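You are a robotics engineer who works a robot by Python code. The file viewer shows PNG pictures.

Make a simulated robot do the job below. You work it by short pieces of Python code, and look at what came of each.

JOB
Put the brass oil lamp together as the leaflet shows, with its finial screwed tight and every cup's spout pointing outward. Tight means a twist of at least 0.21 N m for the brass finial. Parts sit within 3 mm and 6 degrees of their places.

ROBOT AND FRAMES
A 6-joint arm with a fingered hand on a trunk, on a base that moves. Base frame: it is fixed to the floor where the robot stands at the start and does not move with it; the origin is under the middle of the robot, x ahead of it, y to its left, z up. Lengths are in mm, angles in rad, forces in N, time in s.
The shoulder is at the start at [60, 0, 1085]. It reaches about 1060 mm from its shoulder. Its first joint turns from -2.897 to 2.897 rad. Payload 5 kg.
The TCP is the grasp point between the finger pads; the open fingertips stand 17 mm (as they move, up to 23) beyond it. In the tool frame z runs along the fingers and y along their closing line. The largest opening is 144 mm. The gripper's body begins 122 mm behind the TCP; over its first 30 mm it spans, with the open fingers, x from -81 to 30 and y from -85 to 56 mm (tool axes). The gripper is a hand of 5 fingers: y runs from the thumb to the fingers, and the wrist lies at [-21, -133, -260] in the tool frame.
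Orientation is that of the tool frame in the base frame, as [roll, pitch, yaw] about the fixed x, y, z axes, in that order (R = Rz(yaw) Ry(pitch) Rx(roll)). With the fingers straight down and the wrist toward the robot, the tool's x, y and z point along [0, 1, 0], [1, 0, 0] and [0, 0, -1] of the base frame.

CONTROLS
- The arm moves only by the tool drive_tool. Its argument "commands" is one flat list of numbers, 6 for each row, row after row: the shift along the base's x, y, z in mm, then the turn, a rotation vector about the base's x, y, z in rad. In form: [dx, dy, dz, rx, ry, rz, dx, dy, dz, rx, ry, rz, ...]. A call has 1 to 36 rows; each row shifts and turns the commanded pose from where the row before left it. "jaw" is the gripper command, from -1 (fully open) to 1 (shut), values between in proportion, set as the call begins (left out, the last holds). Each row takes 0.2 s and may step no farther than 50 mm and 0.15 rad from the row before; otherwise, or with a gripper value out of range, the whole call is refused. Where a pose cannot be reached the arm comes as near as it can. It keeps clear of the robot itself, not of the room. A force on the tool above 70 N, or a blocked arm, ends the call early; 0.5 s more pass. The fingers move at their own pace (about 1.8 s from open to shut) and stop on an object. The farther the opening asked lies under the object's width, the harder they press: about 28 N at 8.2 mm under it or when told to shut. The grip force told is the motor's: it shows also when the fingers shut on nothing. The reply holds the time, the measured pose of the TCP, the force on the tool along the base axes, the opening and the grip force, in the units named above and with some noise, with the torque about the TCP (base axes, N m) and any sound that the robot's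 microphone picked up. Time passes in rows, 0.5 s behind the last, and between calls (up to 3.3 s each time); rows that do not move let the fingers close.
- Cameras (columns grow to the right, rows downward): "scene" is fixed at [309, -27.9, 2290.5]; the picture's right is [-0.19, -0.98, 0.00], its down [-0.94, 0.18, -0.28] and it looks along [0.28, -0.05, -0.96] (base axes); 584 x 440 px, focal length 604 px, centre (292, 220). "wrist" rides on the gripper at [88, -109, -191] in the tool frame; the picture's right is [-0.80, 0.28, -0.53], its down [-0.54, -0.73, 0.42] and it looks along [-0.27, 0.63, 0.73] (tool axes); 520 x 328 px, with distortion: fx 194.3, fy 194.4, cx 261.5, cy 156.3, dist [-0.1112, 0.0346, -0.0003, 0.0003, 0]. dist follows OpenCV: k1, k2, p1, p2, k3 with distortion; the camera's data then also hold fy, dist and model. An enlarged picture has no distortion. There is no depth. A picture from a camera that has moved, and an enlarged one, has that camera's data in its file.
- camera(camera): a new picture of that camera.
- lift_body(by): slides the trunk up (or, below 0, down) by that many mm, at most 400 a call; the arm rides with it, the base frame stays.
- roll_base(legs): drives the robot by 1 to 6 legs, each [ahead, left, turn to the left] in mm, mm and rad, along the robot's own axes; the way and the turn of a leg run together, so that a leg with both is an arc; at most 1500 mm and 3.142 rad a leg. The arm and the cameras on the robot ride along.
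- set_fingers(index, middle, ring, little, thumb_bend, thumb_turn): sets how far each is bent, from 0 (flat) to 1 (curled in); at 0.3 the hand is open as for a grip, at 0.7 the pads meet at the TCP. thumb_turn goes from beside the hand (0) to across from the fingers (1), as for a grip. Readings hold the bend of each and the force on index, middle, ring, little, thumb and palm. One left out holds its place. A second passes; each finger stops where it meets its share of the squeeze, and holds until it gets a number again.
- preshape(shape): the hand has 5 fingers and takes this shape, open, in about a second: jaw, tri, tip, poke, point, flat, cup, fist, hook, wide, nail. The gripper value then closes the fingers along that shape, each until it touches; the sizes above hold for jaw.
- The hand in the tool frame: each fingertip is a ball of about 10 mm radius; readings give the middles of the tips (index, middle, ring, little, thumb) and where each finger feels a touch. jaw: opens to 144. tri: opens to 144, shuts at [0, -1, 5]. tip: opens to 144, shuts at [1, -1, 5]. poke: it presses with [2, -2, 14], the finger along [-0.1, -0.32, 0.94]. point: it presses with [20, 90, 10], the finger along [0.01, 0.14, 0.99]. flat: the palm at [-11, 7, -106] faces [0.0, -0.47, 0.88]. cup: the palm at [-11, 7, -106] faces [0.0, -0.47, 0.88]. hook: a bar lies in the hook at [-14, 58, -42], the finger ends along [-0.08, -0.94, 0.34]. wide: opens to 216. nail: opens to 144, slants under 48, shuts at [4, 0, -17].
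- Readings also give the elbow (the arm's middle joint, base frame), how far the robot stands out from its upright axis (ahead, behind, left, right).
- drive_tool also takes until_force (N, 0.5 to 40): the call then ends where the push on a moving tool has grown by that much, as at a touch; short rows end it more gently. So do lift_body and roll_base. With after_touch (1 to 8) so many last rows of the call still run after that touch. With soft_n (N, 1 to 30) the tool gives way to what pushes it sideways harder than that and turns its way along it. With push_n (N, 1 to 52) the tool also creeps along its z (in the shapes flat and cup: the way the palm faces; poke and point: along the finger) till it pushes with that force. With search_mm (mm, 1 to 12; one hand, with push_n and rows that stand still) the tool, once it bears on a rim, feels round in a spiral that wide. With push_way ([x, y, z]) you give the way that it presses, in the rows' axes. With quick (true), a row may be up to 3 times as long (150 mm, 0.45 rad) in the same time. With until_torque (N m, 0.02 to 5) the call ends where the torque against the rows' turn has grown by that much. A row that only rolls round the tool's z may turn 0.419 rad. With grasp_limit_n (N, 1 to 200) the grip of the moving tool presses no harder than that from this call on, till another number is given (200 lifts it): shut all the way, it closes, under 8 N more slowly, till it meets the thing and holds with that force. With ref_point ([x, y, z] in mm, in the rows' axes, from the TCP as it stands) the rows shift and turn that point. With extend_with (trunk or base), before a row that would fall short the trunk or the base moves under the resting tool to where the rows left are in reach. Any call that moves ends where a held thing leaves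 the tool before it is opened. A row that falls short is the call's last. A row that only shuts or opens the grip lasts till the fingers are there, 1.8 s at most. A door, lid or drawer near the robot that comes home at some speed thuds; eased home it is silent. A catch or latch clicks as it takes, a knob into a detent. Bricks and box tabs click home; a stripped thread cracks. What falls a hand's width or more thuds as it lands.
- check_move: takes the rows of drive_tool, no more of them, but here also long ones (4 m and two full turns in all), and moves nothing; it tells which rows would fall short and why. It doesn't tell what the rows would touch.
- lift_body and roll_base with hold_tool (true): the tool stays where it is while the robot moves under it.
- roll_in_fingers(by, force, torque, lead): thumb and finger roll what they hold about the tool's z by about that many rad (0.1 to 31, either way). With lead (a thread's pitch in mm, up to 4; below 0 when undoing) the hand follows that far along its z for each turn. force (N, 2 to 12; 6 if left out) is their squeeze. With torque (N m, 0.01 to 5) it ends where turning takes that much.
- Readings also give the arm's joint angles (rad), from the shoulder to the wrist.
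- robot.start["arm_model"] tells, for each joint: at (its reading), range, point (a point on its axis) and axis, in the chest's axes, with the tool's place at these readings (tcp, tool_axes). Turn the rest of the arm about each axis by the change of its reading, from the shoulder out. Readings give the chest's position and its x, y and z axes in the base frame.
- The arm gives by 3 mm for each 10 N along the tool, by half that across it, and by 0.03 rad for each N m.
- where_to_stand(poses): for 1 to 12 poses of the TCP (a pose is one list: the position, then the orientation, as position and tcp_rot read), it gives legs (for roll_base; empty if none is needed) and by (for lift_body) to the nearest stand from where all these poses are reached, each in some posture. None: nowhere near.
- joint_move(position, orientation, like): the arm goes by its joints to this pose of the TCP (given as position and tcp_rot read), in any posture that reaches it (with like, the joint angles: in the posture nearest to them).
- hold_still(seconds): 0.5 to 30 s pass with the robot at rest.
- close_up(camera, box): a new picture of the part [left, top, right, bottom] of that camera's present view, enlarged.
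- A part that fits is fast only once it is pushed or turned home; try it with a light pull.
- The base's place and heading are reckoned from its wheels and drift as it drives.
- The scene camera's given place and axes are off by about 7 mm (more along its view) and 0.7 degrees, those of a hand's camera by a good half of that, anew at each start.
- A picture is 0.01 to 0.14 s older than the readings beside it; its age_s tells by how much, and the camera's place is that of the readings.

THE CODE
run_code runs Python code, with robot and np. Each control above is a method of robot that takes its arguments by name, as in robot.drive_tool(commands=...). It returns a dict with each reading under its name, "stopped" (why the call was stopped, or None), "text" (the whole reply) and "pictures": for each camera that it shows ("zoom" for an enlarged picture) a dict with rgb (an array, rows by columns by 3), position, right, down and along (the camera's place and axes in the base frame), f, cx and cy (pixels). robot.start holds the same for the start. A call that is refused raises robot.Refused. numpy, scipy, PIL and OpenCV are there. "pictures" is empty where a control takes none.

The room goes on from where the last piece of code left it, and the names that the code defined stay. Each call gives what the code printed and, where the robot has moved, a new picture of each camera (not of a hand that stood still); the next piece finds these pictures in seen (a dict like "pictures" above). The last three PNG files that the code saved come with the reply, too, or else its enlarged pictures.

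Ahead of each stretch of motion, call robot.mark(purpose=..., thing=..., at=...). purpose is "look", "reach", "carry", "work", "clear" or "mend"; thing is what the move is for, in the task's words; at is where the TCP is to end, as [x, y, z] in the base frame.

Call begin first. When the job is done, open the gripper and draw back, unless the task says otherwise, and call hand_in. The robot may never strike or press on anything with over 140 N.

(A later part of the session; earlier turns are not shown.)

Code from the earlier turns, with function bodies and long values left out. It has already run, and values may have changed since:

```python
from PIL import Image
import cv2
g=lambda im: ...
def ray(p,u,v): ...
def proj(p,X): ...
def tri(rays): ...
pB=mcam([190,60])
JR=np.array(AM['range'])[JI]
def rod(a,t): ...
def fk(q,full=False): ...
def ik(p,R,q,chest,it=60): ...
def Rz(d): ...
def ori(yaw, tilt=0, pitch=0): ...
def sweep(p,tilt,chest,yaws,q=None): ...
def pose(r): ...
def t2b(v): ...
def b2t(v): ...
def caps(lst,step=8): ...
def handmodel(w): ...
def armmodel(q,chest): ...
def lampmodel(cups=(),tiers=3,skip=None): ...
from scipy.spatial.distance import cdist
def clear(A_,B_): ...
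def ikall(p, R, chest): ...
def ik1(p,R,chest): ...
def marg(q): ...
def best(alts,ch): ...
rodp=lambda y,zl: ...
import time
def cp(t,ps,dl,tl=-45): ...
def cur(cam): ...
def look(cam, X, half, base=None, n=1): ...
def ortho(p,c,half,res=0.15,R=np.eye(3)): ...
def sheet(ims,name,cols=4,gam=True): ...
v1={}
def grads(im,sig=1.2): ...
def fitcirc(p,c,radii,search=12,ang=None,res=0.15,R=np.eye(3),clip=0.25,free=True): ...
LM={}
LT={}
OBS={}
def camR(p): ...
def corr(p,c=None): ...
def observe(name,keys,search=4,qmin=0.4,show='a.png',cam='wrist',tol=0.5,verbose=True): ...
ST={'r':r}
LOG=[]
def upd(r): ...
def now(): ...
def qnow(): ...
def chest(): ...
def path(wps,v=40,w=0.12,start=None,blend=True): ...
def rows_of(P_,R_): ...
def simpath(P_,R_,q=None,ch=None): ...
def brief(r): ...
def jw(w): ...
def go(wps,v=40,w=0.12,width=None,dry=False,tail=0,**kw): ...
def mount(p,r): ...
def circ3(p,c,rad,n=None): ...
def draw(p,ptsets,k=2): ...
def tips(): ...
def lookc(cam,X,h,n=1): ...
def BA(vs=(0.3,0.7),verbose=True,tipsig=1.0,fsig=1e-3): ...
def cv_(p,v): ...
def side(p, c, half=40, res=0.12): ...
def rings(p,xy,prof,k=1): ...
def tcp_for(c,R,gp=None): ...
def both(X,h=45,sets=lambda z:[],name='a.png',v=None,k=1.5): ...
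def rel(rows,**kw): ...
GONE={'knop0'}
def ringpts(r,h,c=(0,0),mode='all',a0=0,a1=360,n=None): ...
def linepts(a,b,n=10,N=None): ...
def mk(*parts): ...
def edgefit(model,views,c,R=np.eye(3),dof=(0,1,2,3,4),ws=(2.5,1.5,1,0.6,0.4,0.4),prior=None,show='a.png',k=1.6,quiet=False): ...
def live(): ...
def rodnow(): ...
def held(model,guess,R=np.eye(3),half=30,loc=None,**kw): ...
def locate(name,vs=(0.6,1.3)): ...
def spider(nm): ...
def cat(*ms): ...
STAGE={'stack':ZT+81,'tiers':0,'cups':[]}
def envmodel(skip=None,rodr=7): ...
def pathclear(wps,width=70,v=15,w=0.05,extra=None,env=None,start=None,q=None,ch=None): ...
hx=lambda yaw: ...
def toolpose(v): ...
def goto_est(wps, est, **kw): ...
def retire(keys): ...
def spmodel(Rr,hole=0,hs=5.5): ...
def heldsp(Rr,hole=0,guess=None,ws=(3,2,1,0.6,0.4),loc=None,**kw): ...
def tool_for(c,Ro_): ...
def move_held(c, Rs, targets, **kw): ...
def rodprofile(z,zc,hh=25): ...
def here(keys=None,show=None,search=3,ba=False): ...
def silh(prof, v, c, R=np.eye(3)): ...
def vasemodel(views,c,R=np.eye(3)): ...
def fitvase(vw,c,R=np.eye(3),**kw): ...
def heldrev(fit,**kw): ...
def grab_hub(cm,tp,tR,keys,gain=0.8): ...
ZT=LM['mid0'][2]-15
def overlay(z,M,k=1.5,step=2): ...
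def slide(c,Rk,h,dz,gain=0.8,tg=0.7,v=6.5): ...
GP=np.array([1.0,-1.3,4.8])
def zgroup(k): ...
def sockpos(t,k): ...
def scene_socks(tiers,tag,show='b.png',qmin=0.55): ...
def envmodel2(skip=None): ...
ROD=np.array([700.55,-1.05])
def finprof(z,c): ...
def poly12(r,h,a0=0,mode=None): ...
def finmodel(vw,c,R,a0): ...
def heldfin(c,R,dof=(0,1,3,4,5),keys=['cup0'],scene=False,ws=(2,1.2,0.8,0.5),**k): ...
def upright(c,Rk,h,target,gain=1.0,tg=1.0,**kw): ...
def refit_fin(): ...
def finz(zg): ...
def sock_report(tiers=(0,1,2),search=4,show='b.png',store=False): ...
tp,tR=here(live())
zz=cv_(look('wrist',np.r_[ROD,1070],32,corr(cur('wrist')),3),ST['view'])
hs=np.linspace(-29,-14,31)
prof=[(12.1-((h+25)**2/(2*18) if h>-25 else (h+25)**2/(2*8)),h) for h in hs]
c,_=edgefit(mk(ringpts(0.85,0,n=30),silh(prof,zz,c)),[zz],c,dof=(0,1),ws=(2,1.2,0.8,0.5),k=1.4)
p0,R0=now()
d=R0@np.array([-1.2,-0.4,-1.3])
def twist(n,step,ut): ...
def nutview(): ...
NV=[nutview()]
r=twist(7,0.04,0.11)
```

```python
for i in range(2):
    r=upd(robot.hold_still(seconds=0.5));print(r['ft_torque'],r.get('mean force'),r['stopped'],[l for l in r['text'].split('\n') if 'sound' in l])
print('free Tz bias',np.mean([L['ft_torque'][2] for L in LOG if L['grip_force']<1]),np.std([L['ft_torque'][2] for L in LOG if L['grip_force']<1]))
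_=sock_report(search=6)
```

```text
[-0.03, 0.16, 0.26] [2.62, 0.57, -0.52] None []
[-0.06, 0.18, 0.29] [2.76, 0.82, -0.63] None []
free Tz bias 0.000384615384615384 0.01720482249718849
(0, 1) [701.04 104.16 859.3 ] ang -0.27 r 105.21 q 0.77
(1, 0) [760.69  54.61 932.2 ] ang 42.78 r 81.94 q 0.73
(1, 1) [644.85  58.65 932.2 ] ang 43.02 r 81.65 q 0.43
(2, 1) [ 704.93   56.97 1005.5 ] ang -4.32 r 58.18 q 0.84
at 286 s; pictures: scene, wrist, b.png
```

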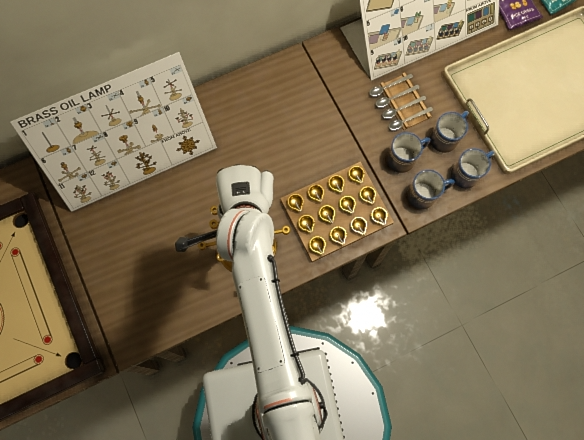

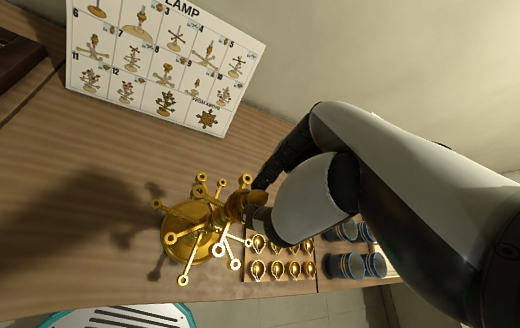

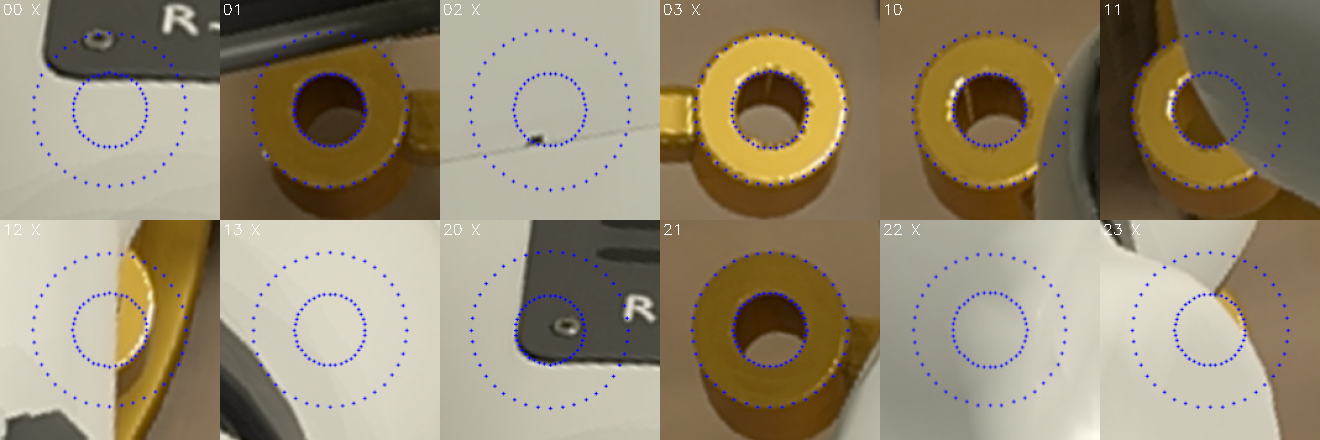

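```python
r=twist(2,0.037,0.06)
robot.mark(purpose='clear',thing='finial',at=(now()[0]+[0,0,40]).tolist())
r=rel([[0]]*3,jaw=jw(40))
_=sock_report(search=6)
```

```text
t 287.2 pos [700.8, -0.9, 1073.5] F [3.1, 0.7, -3.2] T [-0.06, 0.13, 0.31] w 17.5 grip 27.8 ff 29.8 25.3 tips [2.0, 17.9, 5.8] [0.4, -20.3, 3.5] stopped None
   ['touch: [[1.5, 12.5, 4.5], -, -, -, [1.4, -12.2, 4.3]]', "joints allow a turn about the tool's z of: [2.269, -2.094]"]
yaw -9.384838225093176 [[1.5, 12.5, 4.5], None, None, None, [1.4, -12.2, 4.3]]
t 289.6 pos [701.3, -0.8, 1075.9] F [-0.6, -0.2, 0.4] T [0.01, 0.0, 0.0] w 41.7 grip 0.0 ff 0.1 0.1 tips [1.2, 30.6, 6.7] [-0.6, -30.6, 4.3] stopped None
   ['mean force: [0.53, 0.42, -1.41]', "joints allow a turn about the tool's z of: [2.443, -2.094]"]
(0, 1) [701.3  104.18 859.3 ] ang -0.41 r 105.23 q 0.82
(0, 3) [ 698.54 -105.48  859.3 ] ang -1.10 r 104.45 q 0.49
(1, 0) [760.96  54.31 932.2 ] ang 42.50 r 81.94 q 0.67
(1, 2) [640.46 -56.88 932.2 ] ang 42.90 r 82.02 q 0.58
(2, 1) [ 705.29   56.98 1005.5 ] ang -4.67 r 58.22 q 0.40
at 290 s; pictures: scene, wrist, b.png
```

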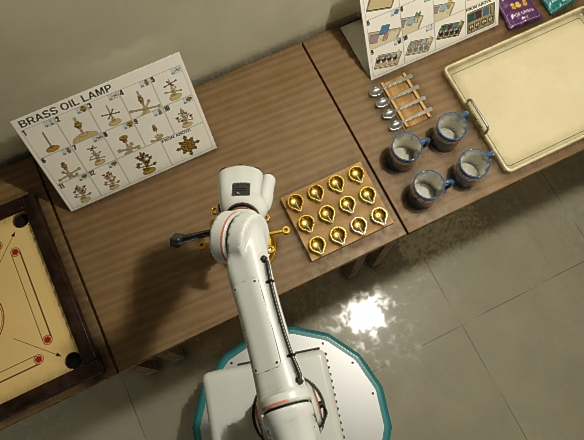

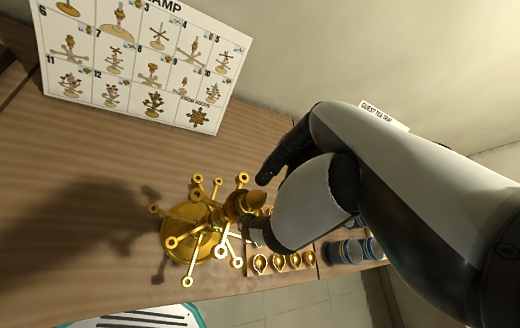

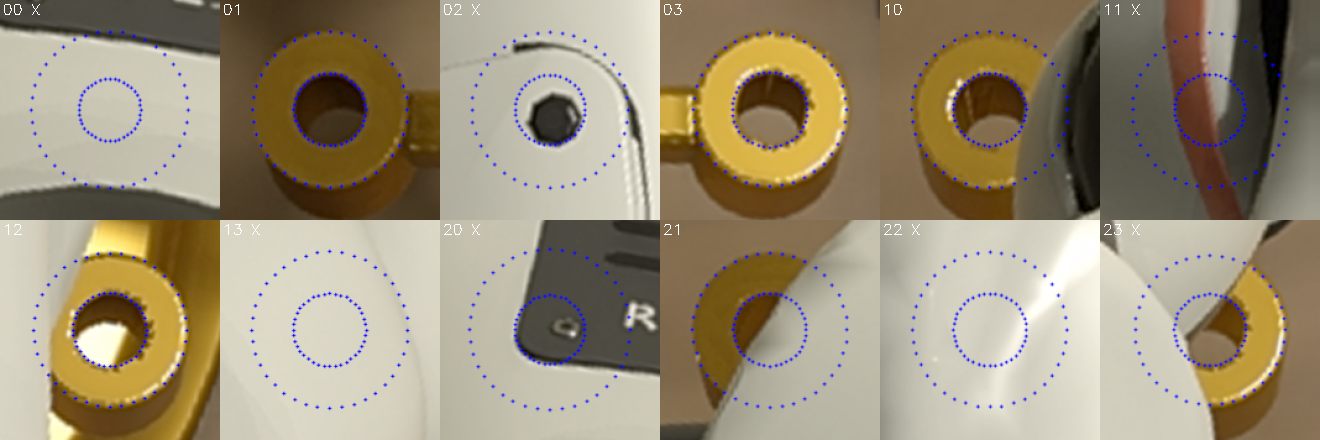

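```python
STAGE['finial']=True;TA=[-0.75,42.7,-4.2]
sk=sockpos(2,3)-[0,0,6];Rs_=ori(0,14,1.0);p0,R0=now();print(sk)
tgt=tcp_for(sk+[4,0,0],Rs_)
wp=[(p0+[-3,-50,0],ori(-5,6,0.5)),(tgt+[0,-6,38],Rs_),(tgt,Rs_)]
pathclear(wp,44,env=envmodel2(skip=(2,3)),v=8)
robot.mark(purpose='mend',thing='line the crosses up again after tightening',at=tgt.tolist())
r=go(wp,v=[20,18,10],tail=1)
tp,tR=here(live());print(tp+tR@GP,sk)
both(sk,50,lambda z:[circ3(z,tp+tR@np.array(t),9) for t in np.array(r['fingertips'])[[0,4]]],v=ST['view'])
_=sock_report(search=3)
```

```text
[696.31 -58.83 999.5 ]
hand [8, 9, 10, 13, 18, 23, 28, 33, 32, 32, 34, 36, 37, 37, 37, 38, 38, 37]
min arm 191 table 227 wall 420 ik 0.0 dq 0.10 qmin [-0.08 -0.46  2.14 -0.44  0.86 -0.93] qmax [ 0.41 -0.35  2.29  0.43  0.97  0.07]
t 292.0 pos [701.2, -62.0, 1002.2] F [0.0, 0.0, -0.3] T [0.01, -0.01, -0.01] w 41.7 grip 0.0 ff 0.0 0.0 tips [1.2, 30.6, 6.7] [-0.6, -30.6, 4.3] stopped None
   ["joints allow a turn about the tool's z of: [0.175, -1.571]"]
   err [-0.33 -1.04 -1.74] [-1.31  1.35  1.19] q [ 0.38 -0.35  2.3   0.43  0.86 -0.92]
v60 landmarks 6 dev [-0.28 -0.14 -0.54 -0.01 -0.12 -1.23] cost 4.1
[700.45 -60.85 998.27] [696.31 -58.83 999.5 ]
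(0, 1) [701.29 104.18 859.3 ] ang -0.40 r 105.23 q 0.83
(0, 2) [595.06   0.61 859.3 ] ang -0.90 r 105.50 q 0.73
(1, 0) [760.99  54.32 932.2 ] ang 42.50 r 81.97 q 0.82
(1, 1) [645.01  58.98 932.2 ] ang 42.77 r 81.78 q 0.79
(1, 2) [640.38 -56.93 932.2 ] ang 42.88 r 82.12 q 0.61
(2, 0) [ 758.64   -5.36 1005.5 ] ang -4.25 r 58.25 q 0.83
(2, 1) [ 705.24   56.99 1005.5 ] ang -4.62 r 58.22 q 0.81
(2, 2) [ 642.9    3.6 1005.5] ang -4.62 r 57.84 q 0.58
at 292 s; pictures: scene, wrist, a.png, b.png
```

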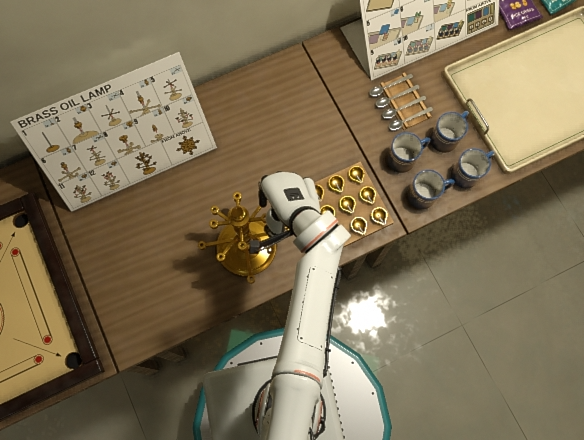

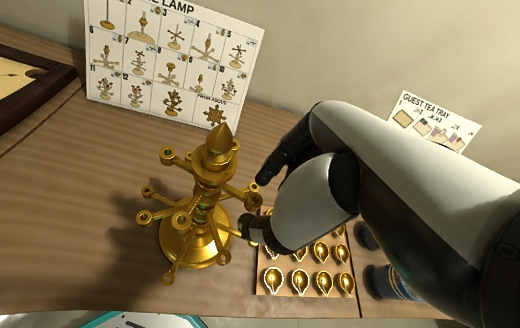

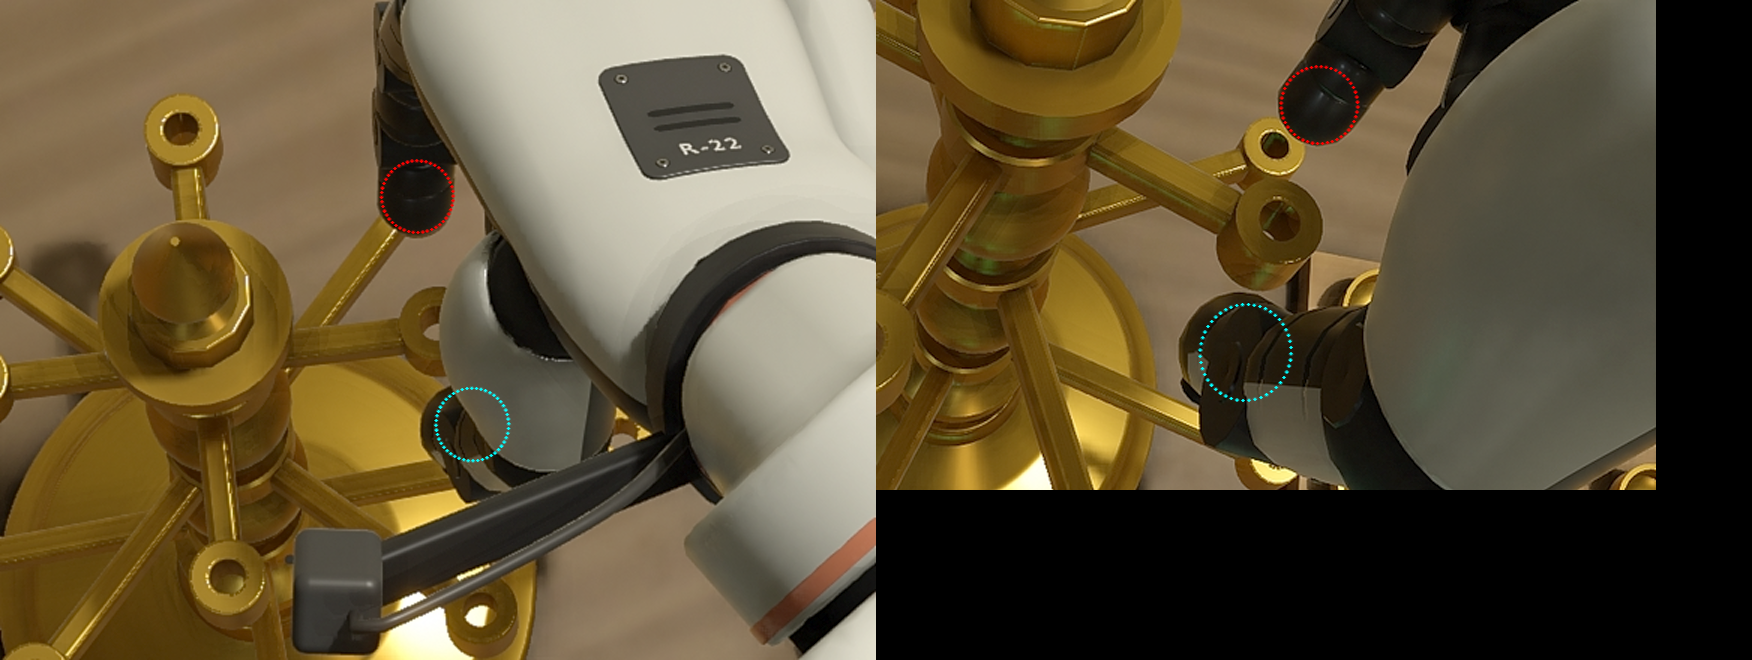

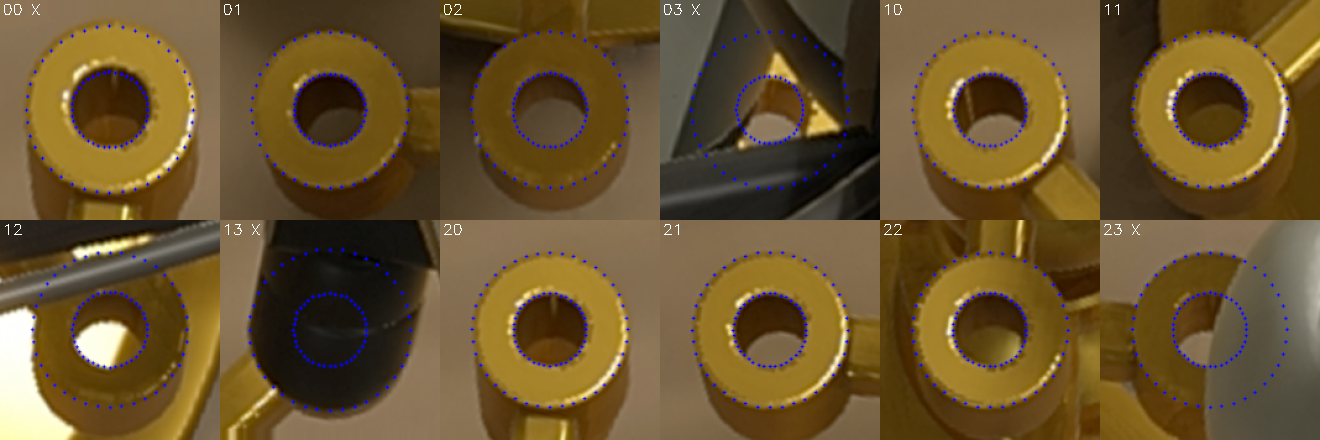

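```python
def nutang(show=None):
    zs=lookc('scene',np.r_[ROD,1054],20,8);best=None
    im=ortho(zs,np.r_[ROD+[0.2,0.2],1053.9],20,0.06)
    if show:sheet([im],show)
    return im
NA=[nutang()]
r=rel([[1.5,0.3,0.2]]*7,until_force=2.5);print(r.get('touch'))
r=rel([[0]]*25,push_n=4,push_way=[1,0,0]);print(r.get('touch'))
_=sock_report(search=6);NA.append(nutang());sheet(NA,'a.png',2)
```

```text
t 293.9 pos [712.2, -58.9, 1004.8] F [-1.5, -0.6, -0.6] T [-0.03, 0.05, -0.02] w 42.2 grip 0.0 ff 0.0 1.4 tips [1.2, 30.6, 6.7] [-0.3, -32.9, 3.0] stopped None
   ['touch: [-, -, -, -, [-0.6, -23.8, 4.7]]', "joints allow a turn about the tool's z of: [0.175, -1.745]"]
[None, None, None, None, [-0.6, -23.8, 4.7]]
t 299.1 pos [713.1, -59.0, 1004.5] F [-3.3, -0.7, 0.1] T [-0.03, 0.03, 0.05] w 42.7 grip 0.1 ff 0.0 3.4 tips [1.2, 30.6, 6.7] [0.4, -32.0, 3.9] stopped None
   ['mean force: [-3.21, -0.61, 0.2]', 'touch: [-, -, -, -, [-0.4, -22.4, 4.4]]', "joints allow a turn about the tool's z of: [0.175, -1.745]"]
[None, None, None, None, [-0.4, -22.4, 4.4]]
(0, 1) [699.49 104.16 859.3 ] ang 0.58 r 105.22 q 0.84
(0, 2) [595.22  -1.29 859.3 ] ang 0.13 r 105.33 q 0.71
(1, 0) [758.94  56.63 932.2 ] ang 44.65 r 82.07 q 0.82
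(1, 1) [642.94  56.81 932.2 ] ang 44.88 r 81.65 q 0.78
(1, 2) [642.86 -59.13 932.2 ] ang 45.19 r 81.86 q 0.55
(2, 0) [ 759.11   -1.03 1005.5 ] ang 0.02 r 58.56 q 0.80
(2, 1) [ 701.23   57.21 1005.5 ] ang -0.67 r 58.26 q 0.77
(2, 2) [ 643.06   -0.59 1005.5 ] ang -0.45 r 57.49 q 0.66
at 299 s; pictures: scene, wrist, b.png, a.png
```

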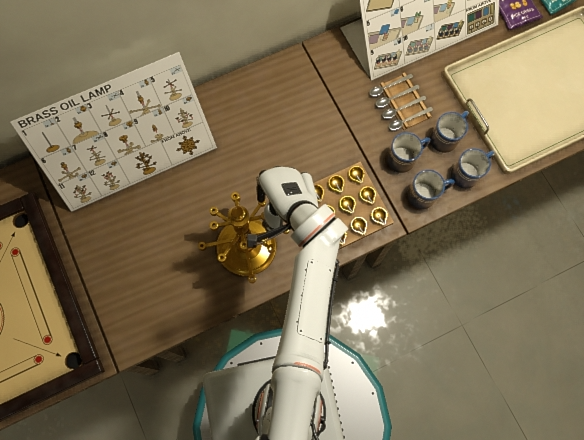

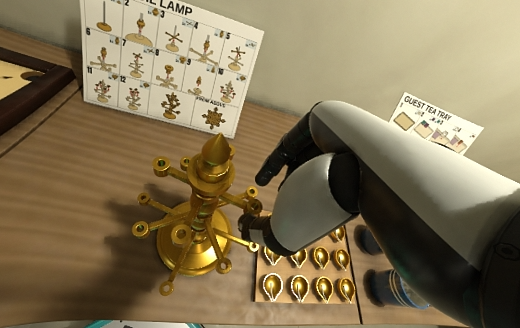

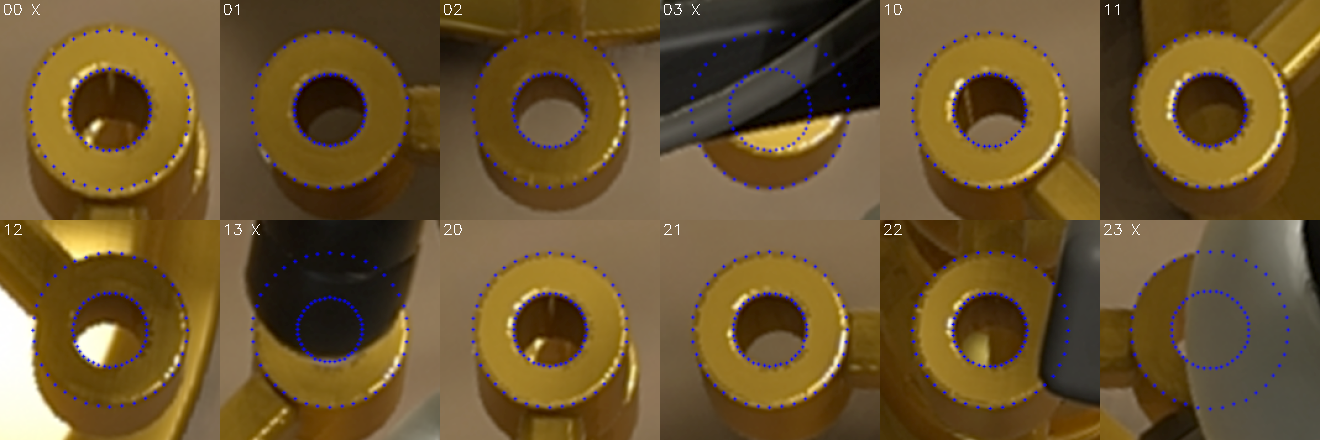

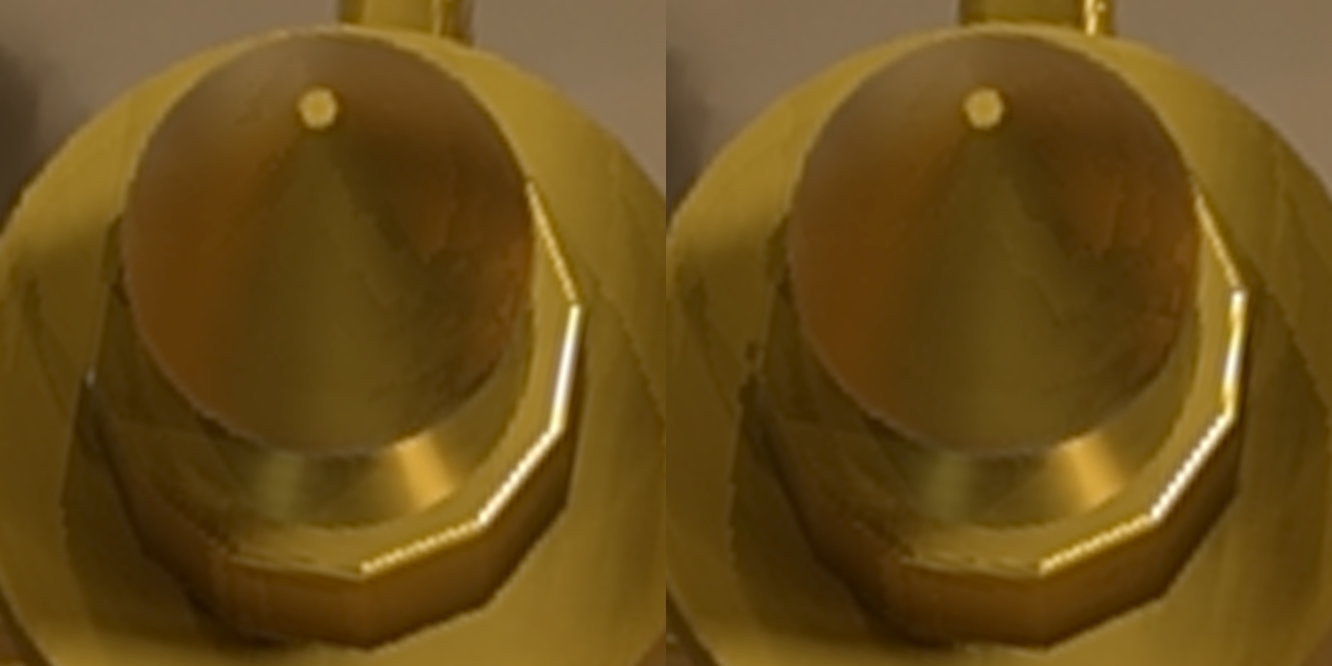

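```python
TA=[0.35,44.9,-0.2]
for i in range(12):print(i,LM[f'cup{i}'],end=';')
CUP=np.array([LM[f'cup{i}'] for i in range(12)]);du=(CUP[3]-CUP[0]+CUP[7]-CUP[4]+CUP[11]-CUP[8])/9;SP=np.degrees(np.arctan2(du[1],du[0]))-90+360;print('row heading',SP)
# spout heading from the scene picture
ps=corr(cur('scene'));ims=[]
for i in(2,7,10,11):
    z=corr(look('scene',CUP[i],35,ps,n=4));im=ortho(z,CUP[i],32,0.12,Rz(SP));cv2.line(im,(266,0),(266,533),(0,255,255),1);ims.append(im)
z=cv_(v1['tray'],'v1');hz=tri([ray(corr(pB),733,1208),ray(z,1097-1040,545-327)]);print('holder top',hz,ZT)
sheet(ims,'a.png',4)
```

```text
0 [ 786.44 -149.1   794.65];1 [ 801.36 -207.21  794.65];2 [ 816.33 -265.31  794.65];3 [ 831.25 -323.44  794.65];4 [ 724.46 -165.03  794.65];5 [ 739.37 -223.14  794.65];6 [ 754.34 -281.24  794.65];7 [ 769.27 -339.35  794.65];8 [ 662.46 -180.93  794.65];9 [ 677.38 -238.99  794.65];10 [ 692.35 -297.15  794.65];11 [ 707.24 -355.29  794.65];row heading 194.4115237529138
holder top (array([ 625.5 , -159.66,  773.65]), [0.05971964112361904, 0.05971964112375779]) 761.9261823681879
at 299 s; pictures: none, as the robot has not moved
```

View /workdir/runs/start0/a.png

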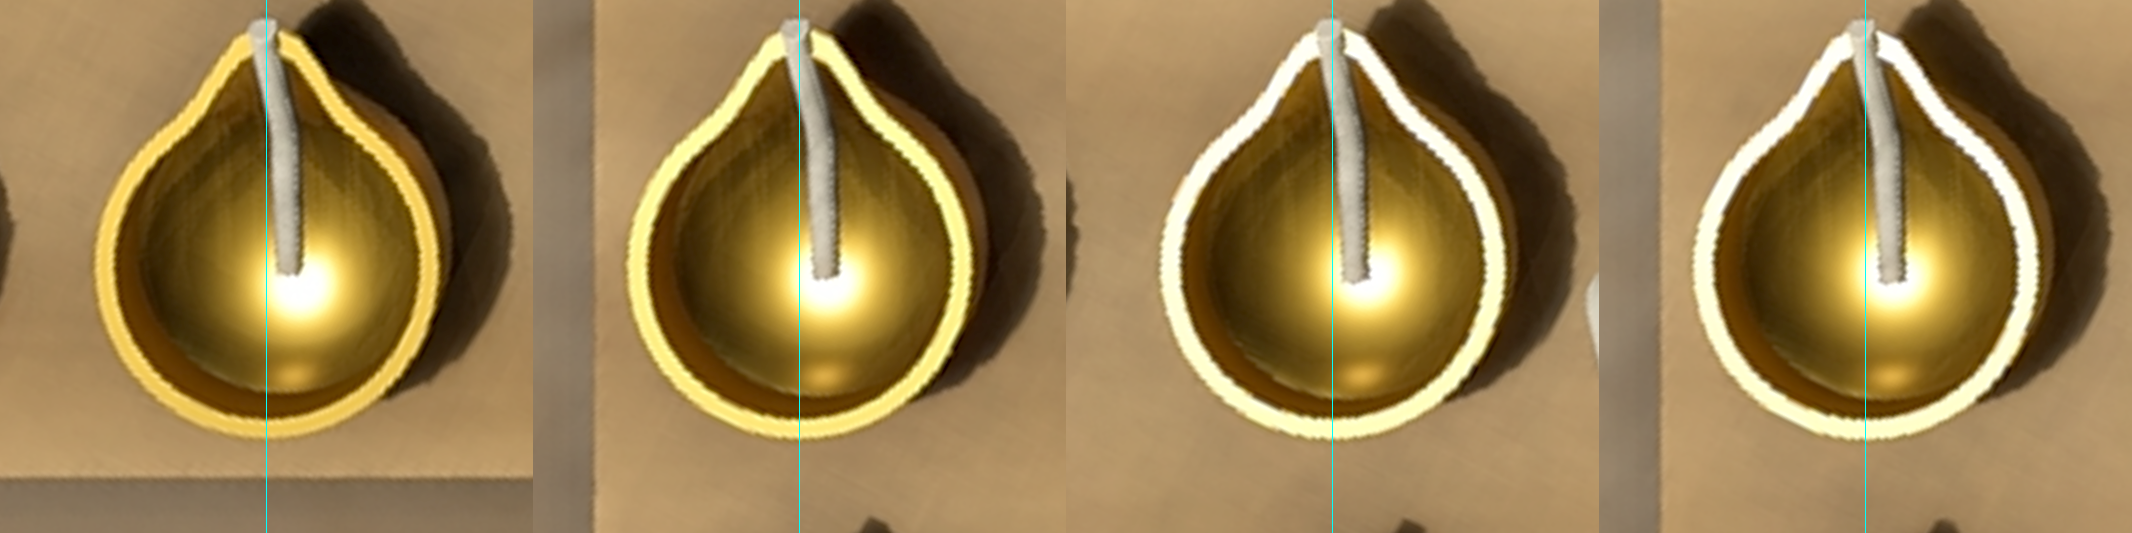

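```python
from scipy.spatial import cKDTree
ZH=773.7
def handmodel2(w):
    h=w/2+9.5
    it=(0.5,h,6);idp=(6,h*0.6+27,-16);ip=(12,h*0.35+42,-45);ik_=(17,44,-90)
    tt=(0.5,-h-1,4.3);ti=(3,-h*0.7-22,-16);tm=(8,-h*0.35-37,-58);tb=(8,-42,-118)
    l=[(it,idp,9,11),(idp,ip,11,12),(ip,ik_,12,14),(tt,ti,10,13),(ti,tm,13,15),(tm,tb,17,23),((-7,-h-3,15.5),(8,-h-3,15.5),1.5,1.5),((-6,h+1,16),(7,h+1,16),1.5,1.5)]
    for K,Pp,D,T in [((-12,50,-85),(-13,30,-32),(-13,2,-42),(-13,-5,-68)),((-40,44,-88),(-38,22,-38),(-38,-5,-50),(-36,-10,-79)),((-68,32,-95),(-60,14,-48),(-55,-8,-60),(-52,-12,-88))]:
        l+=[(K,Pp,13,12),(Pp,D,12,11),(D,T,11,10)]
    for x in (8,-15,-40,-62): l.append(((x,35,-102),(x*0.6-5,-65,-165),20,24))
    l+=[((-16,-70,-178),(-21,-110,-230),36,50),((-21,-133,-260),(-21,-134,-261),55,55),((10,-93,-195),(88,-114,-200),9,9),((89,-112,-196),(90,-116,-202),16,16)]
    return caps(l,7)
handmodel=handmodel2
def cupmodel(c,head):
    # c: rim centre
    P_=[];R_=[]
    for b in np.arange(0,6.28,0.3):P_.append(c+[17.2*np.cos(b),17.2*np.sin(b),-3.3]);R_.append(3.4)
    for b in np.arange(0,6.28,0.6):P_.append(c+[10*np.cos(b),10*np.sin(b),-9]);R_.append(6)
    for s,rr,dz in((21,5,-3),(25,3.5,-1),(28,2.5,1)):P_.append(c+s*hx(head)+[0,0,dz]);R_.append(rr)
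    return np.array(P_),np.array(R_)
CUPH=19.5
def lampenv(placed,skip=None):
    STAGE['cups']=[];e=envmodel2(skip)
    return cat(e,*[cupmodel(sockpos(t,k)+[0,0,CUPH],TA[t]+90*k) for t,k in placed])
def armmodel(q,ch):
    a,b,pts,ax=fk(q,True);return caps([(pts[1]+ch,pts[2]+ch,62,62),(pts[2]+ch,pts[4]+ch,55,45)],25)
def near(env,c,rad):
    m=np.linalg.norm(env[0]-c,axis=1)<rad;return env[0][m],env[1][m]
def cl(A_,B_):
    if len(B_[0])==0:return 99.
    return float((cdist(A_[0],B_[0])-A_[1][:,None]-B_[1][None]).min())
GPC=np.array([0.9,-1.0,5.0]);HC=handmodel(50)
DEL=[-135,-122,-110,-90,-70,-58,-45,45,58,70,90,110,122,135];TIL=[-50,-40,-30,-20,-10,0,10,18]
CH0=chest();print(CH0)
PL={};t0=time.time()
for t in range(3):
    for k in range(4):
        env=lampenv([(a,b) for a in range(t+1) for b in range(4) if (a,b)!=(t,k)],skip=(t,k));c=sockpos(t,k)+[0,0,CUPH-3.5];env=near(env,c,420)
        for dl in DEL:
            for tl in TIL:
                R=ori(TA[t]+90*k-dl,tl,1);p=c-R@GPC
                h=min(cl((p+[0,0,dz]+HC[0]@R.T,HC[1]),env) for dz in(0,20))
                if h<4:continue
                for dz in(0,80,150):
                    q=ik1(p,R,CH0+[0,0,dz]);q2=ik1(p+[0,0,25],R,CH0+[0,0,dz])
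                    m=min(marg(q),marg(q2))
                    if m>0.08:PL[(t,k,dl,tl,dz)]=(h,m,cl(armmodel(q,CH0+[0,0,dz]),env),q)
print(time.time()-t0)
for t in range(3):
    for k in range(4):
        o=sorted([(round(min(v[0],v[2])),round(v[1],2),key[2:]) for key,v in PL.items() if key[:2]==(t,k) and key[4]==80],reverse=True);print((t,k),[(a,float(b),c_[:2]) for a,b,c_ in o[:14]])
```

```text
[ 217.1  -26.8 1015.7]
39.90626096725464
(0, 0) [(27, 0.6, (-90, 18)), (27, 0.54, (70, -50)), (23, 0.82, (70, -40)), (21, 0.55, (-90, 10)), (19, 0.45, (90, -40)), (18, 0.79, (58, -50)), (16, 1.02, (58, -40)), (15, 0.84, (-70, 18)), (12, 1.06, (70, -30)), (12, 0.96, (58, -30)), (10, 1.02, (45, -50)), (10, 0.78, (-70, 10)), (10, 0.76, (90, -30)), (10, 0.44, (-90, 0))]
(0, 1) [(31, 0.39, (90, -50)), (27, 0.64, (110, -50)), (27, 0.15, (70, -50)), (23, 0.1, (70, -40)), (21, 0.79, (122, -50)), (21, 0.12, (-90, 10)), (19, 0.31, (90, -40)), (15, 0.53, (110, -40)), (12, 0.67, (122, -40)), (11, 0.9, (135, -50)), (10, 0.26, (-90, 0)), (10, 0.23, (90, -30)), (10, 0.18, (-110, 18)), (9, 0.8, (135, -40))]
(0, 2) [(15, 0.09, (-70, 18)), (12, 0.11, (58, -30)), (10, 0.16, (-70, 10)), (10, 0.15, (45, -50)), (10, 0.12, (-90, 0)), (7, 0.19, (-58, 18)), (7, 0.18, (45, -40)), (5, 0.21, (45, -30))]
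(0, 3) [(31, 0.44, (90, -50)), (27, 0.7, (110, -50)), (27, 0.23, (70, -50)), (27, 0.13, (-90, 18)), (23, 0.47, (70, -40)), (21, 0.77, (122, -50)), (21, 0.08, (-90, 10)), (19, 0.6, (90, -40)), (18, 0.16, (58, -50)), (16, 0.45, (58, -40)), (15, 0.8, (110, -40)), (12, 0.77, (122, -40)), (12, 0.66, (58, -30)), (12, 0.65, (70, -30))]
(1, 0) [(28, 0.82, (90, -50)), (21, 0.91, (90, -40)), (20, 0.77, (70, -50)), (20, 0.45, (110, -50)), (18, 0.67, (70, -40)), (16, 0.7, (110, -40)), (15, 0.57, (70, -30)), (14, 0.16, (122, -50)), (12, 0.78, (90, -30)), (12, 0.61, (58, -50)), (12, 0.5, (122, -40)), (10, 0.93, (110, -30)), (9, 0.76, (122, -30)), (9, 0.53, (58, -40))]
(1, 1) [(22, 0.38, (-90, 18)), (18, 0.55, (-90, 10)), (9, 0.64, (-90, 0)), (7, 0.27, (-70, 18)), (6, 0.18, (135, -50)), (5, 0.38, (-110, 18))]
(1, 2) [(28, 0.37, (90, -50)), (21, 0.4, (90, -40)), (20, 0.58, (70, -50)), (20, 0.15, (110, -50)), (18, 0.59, (70, -40)), (16, 0.2, (110, -40)), (15, 0.6, (70, -30)), (12, 0.59, (58, -50)), (12, 0.45, (90, -30)), (12, 0.08, (122, -40)), (10, 0.28, (110, -30)), (9, 0.68, (58, -40)), (9, 0.16, (122, -30)), (6, 0.67, (58, -30))]
(1, 3) [(22, 0.66, (-90, 18)), (18, 0.56, (-90, 10)), (18, 0.09, (70, -40)), (15, 0.45, (70, -30)), (12, 0.26, (90, -30)), (10, 0.21, (110, -30)), (9, 0.44, (-90, 0)), (9, 0.31, (58, -40)), (9, 0.28, (122, -30)), (7, 0.47, (-70, 18)), (6, 0.61, (58, -30)), (6, 0.1, (135, -50)), (5, 0.83, (-110, 18)), (5, 0.42, (110, -20))]
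(2, 0) [(32, 0.59, (-90, 18)), (30, 0.57, (-90, 10)), (28, 0.51, (-90, 0)), (28, 0.13, (90, -40)), (24, 0.41, (-90, -10)), (20, 0.89, (-70, 18)), (20, 0.79, (70, -30)), (19, 0.79, (-70, 10)), (19, 0.56, (70, -40)), (19, 0.29, (70, -50)), (19, 0.22, (-110, 18)), (18, 0.27, (-90, -20)), (18, 0.23, (-110, 10)), (17, 0.65, (-70, 0))]
(2, 1) [(32, 0.34, (-90, 18)), (31, 0.4, (-90, 10)), (28, 0.45, (-90, 0)), (28, 0.34, (90, -50)), (28, 0.3, (90, -40)), (25, 0.47, (-90, -10)), (20, 0.51, (110, -40)), (20, 0.12, (70, -30)), (20, 0.12, (-70, 18)), (19, 0.59, (110, -50)), (19, 0.47, (-110, 18)), (19, 0.15, (-70, 10)), (19, 0.11, (70, -40)), (19, 0.11, (70, -50))]
(2, 2) [(32, 0.16, (-90, 18)), (30, 0.26, (-90, 10)), (28, 0.38, (-90, 0)), (24, 0.5, (-90, -10)), (20, 0.32, (-70, 18)), (19, 0.4, (-70, 10)), (19, 0.12, (70, -40)), (18, 0.63, (-90, -20)), (18, 0.12, (-110, 10)), (17, 0.51, (-70, 0)), (16, 0.25, (-110, 0)), (14, 0.62, (-70, -10)), (14, 0.49, (-58, 10)), (14, 0.42, (-58, 18))]
(2, 3) [(32, 0.18, (-90, 18)), (30, 0.16, (-90, 10)), (28, 0.15, (-90, 0)), (28, 0.13, (90, -40)), (24, 0.13, (-90, -10)), (20, 0.46, (110, -40)), (20, 0.34, (-110, 18)), (20, 0.09, (70, -30)), (19, 0.39, (110, -50)), (18, 0.28, (-110, 10)), (18, 0.13, (-90, -20)), (18, 0.1, (-70, 10)), (17, 0.14, (-70, 0)), (16, 0.21, (-110, 0))]
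at 299 s; pictures: none, as the robot has not moved
```

View /workdir/runs/start0/leaf.png

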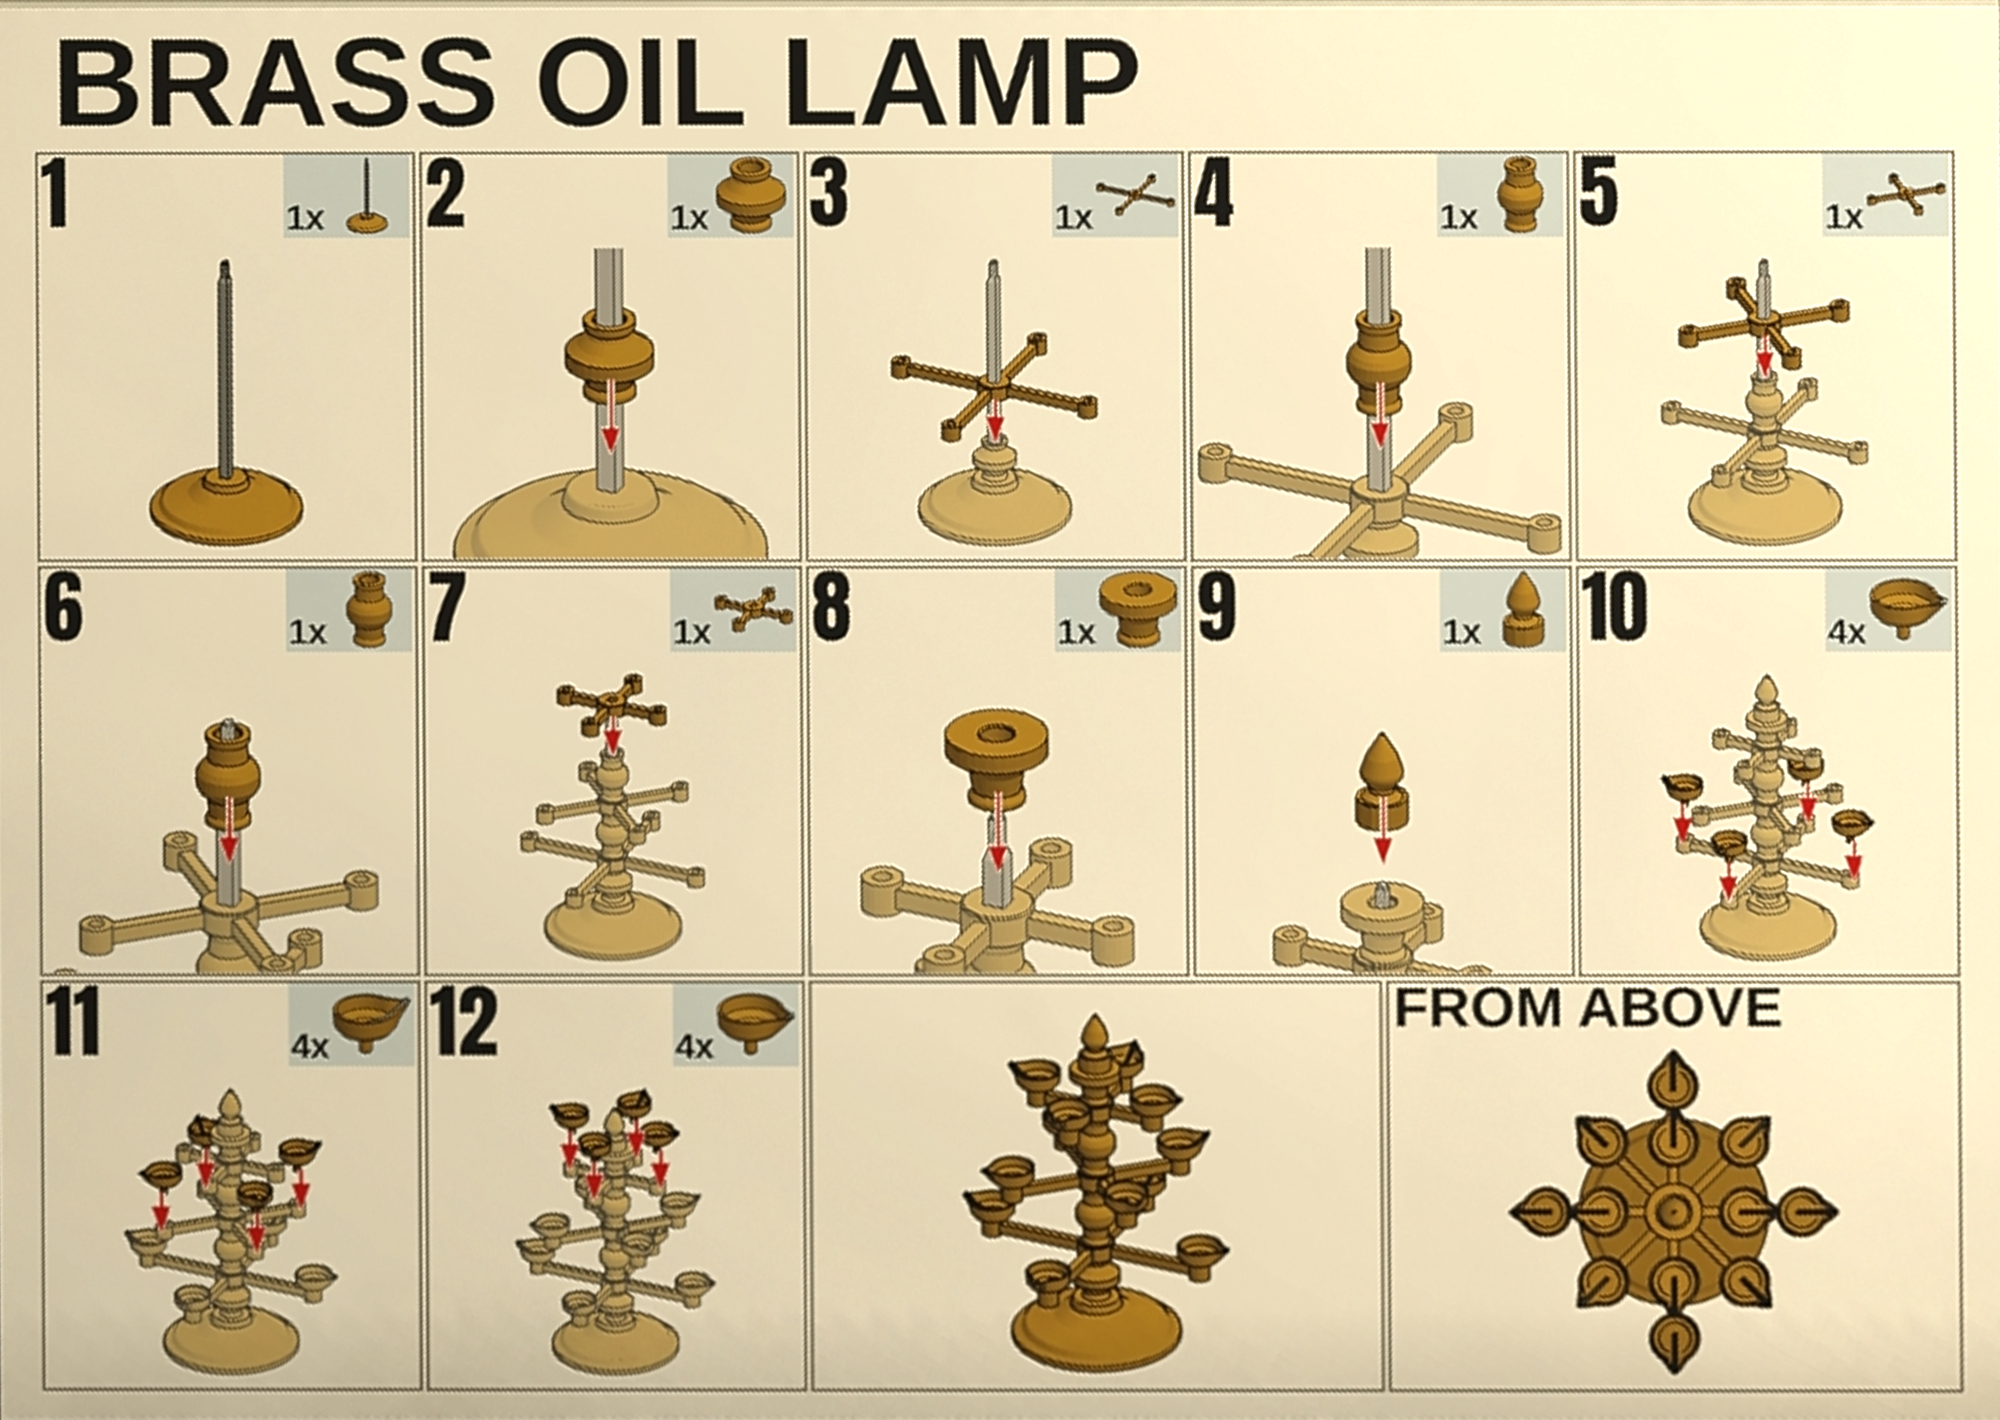

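```python
import inspect, time
print(DEL,TIL,CH0,JR,qnow(),chest(),now())
print(STAGE, GONE)
ps=cur('scene');pw=cur('wrist')
Image.fromarray(g(cv2.resize(ps['rgb'],None,fx=2.5,fy=2.5,interpolation=cv2.INTER_CUBIC))).save('a.png')
Image.fromarray(g(cv2.resize(pw['rgb'],None,fx=2.5,fy=2.5,interpolation=cv2.INTER_CUBIC))).save('b.png')
```

```text
[-135, -122, -110, -90, -70, -58, -45, 45, 58, 70, 90, 110, 122, 135] [-50, -40, -30, -20, -10, 0, 10, 18] [ 217.1  -26.8 1015.7] [[-2.86  2.86]
 [-1.47  2.06]
 [ 0.03  2.57]
 [-2.86  2.86]
 [-2.86  2.86]
 [-3.    3.  ]] [ 0.36 -0.32  2.27  0.43  0.84 -0.9 ] [ 217.1  -26.8 1015.7] (array([ 713.1,  -59. , 1004.5]), array([[-0.  ,  1.  ,  0.02],
       [ 0.97, -0.  ,  0.24],
       [ 0.24,  0.02, -0.97]]))
{'stack': 1030, 'tiers': 3, 'cups': [], 'finial': True} {'mid2', 'small2', 'small1', 'small3', 'T21', 'T12', 'mid1', 'big3', 'mid0', 'collar', 'fvase', 'T10', 'knop0', 'lvase', 'big1', 'big0', 'small0', 'T01', 'big2', 'T11', 'mid3'}
at 299 s; pictures: a.png, b.png
```

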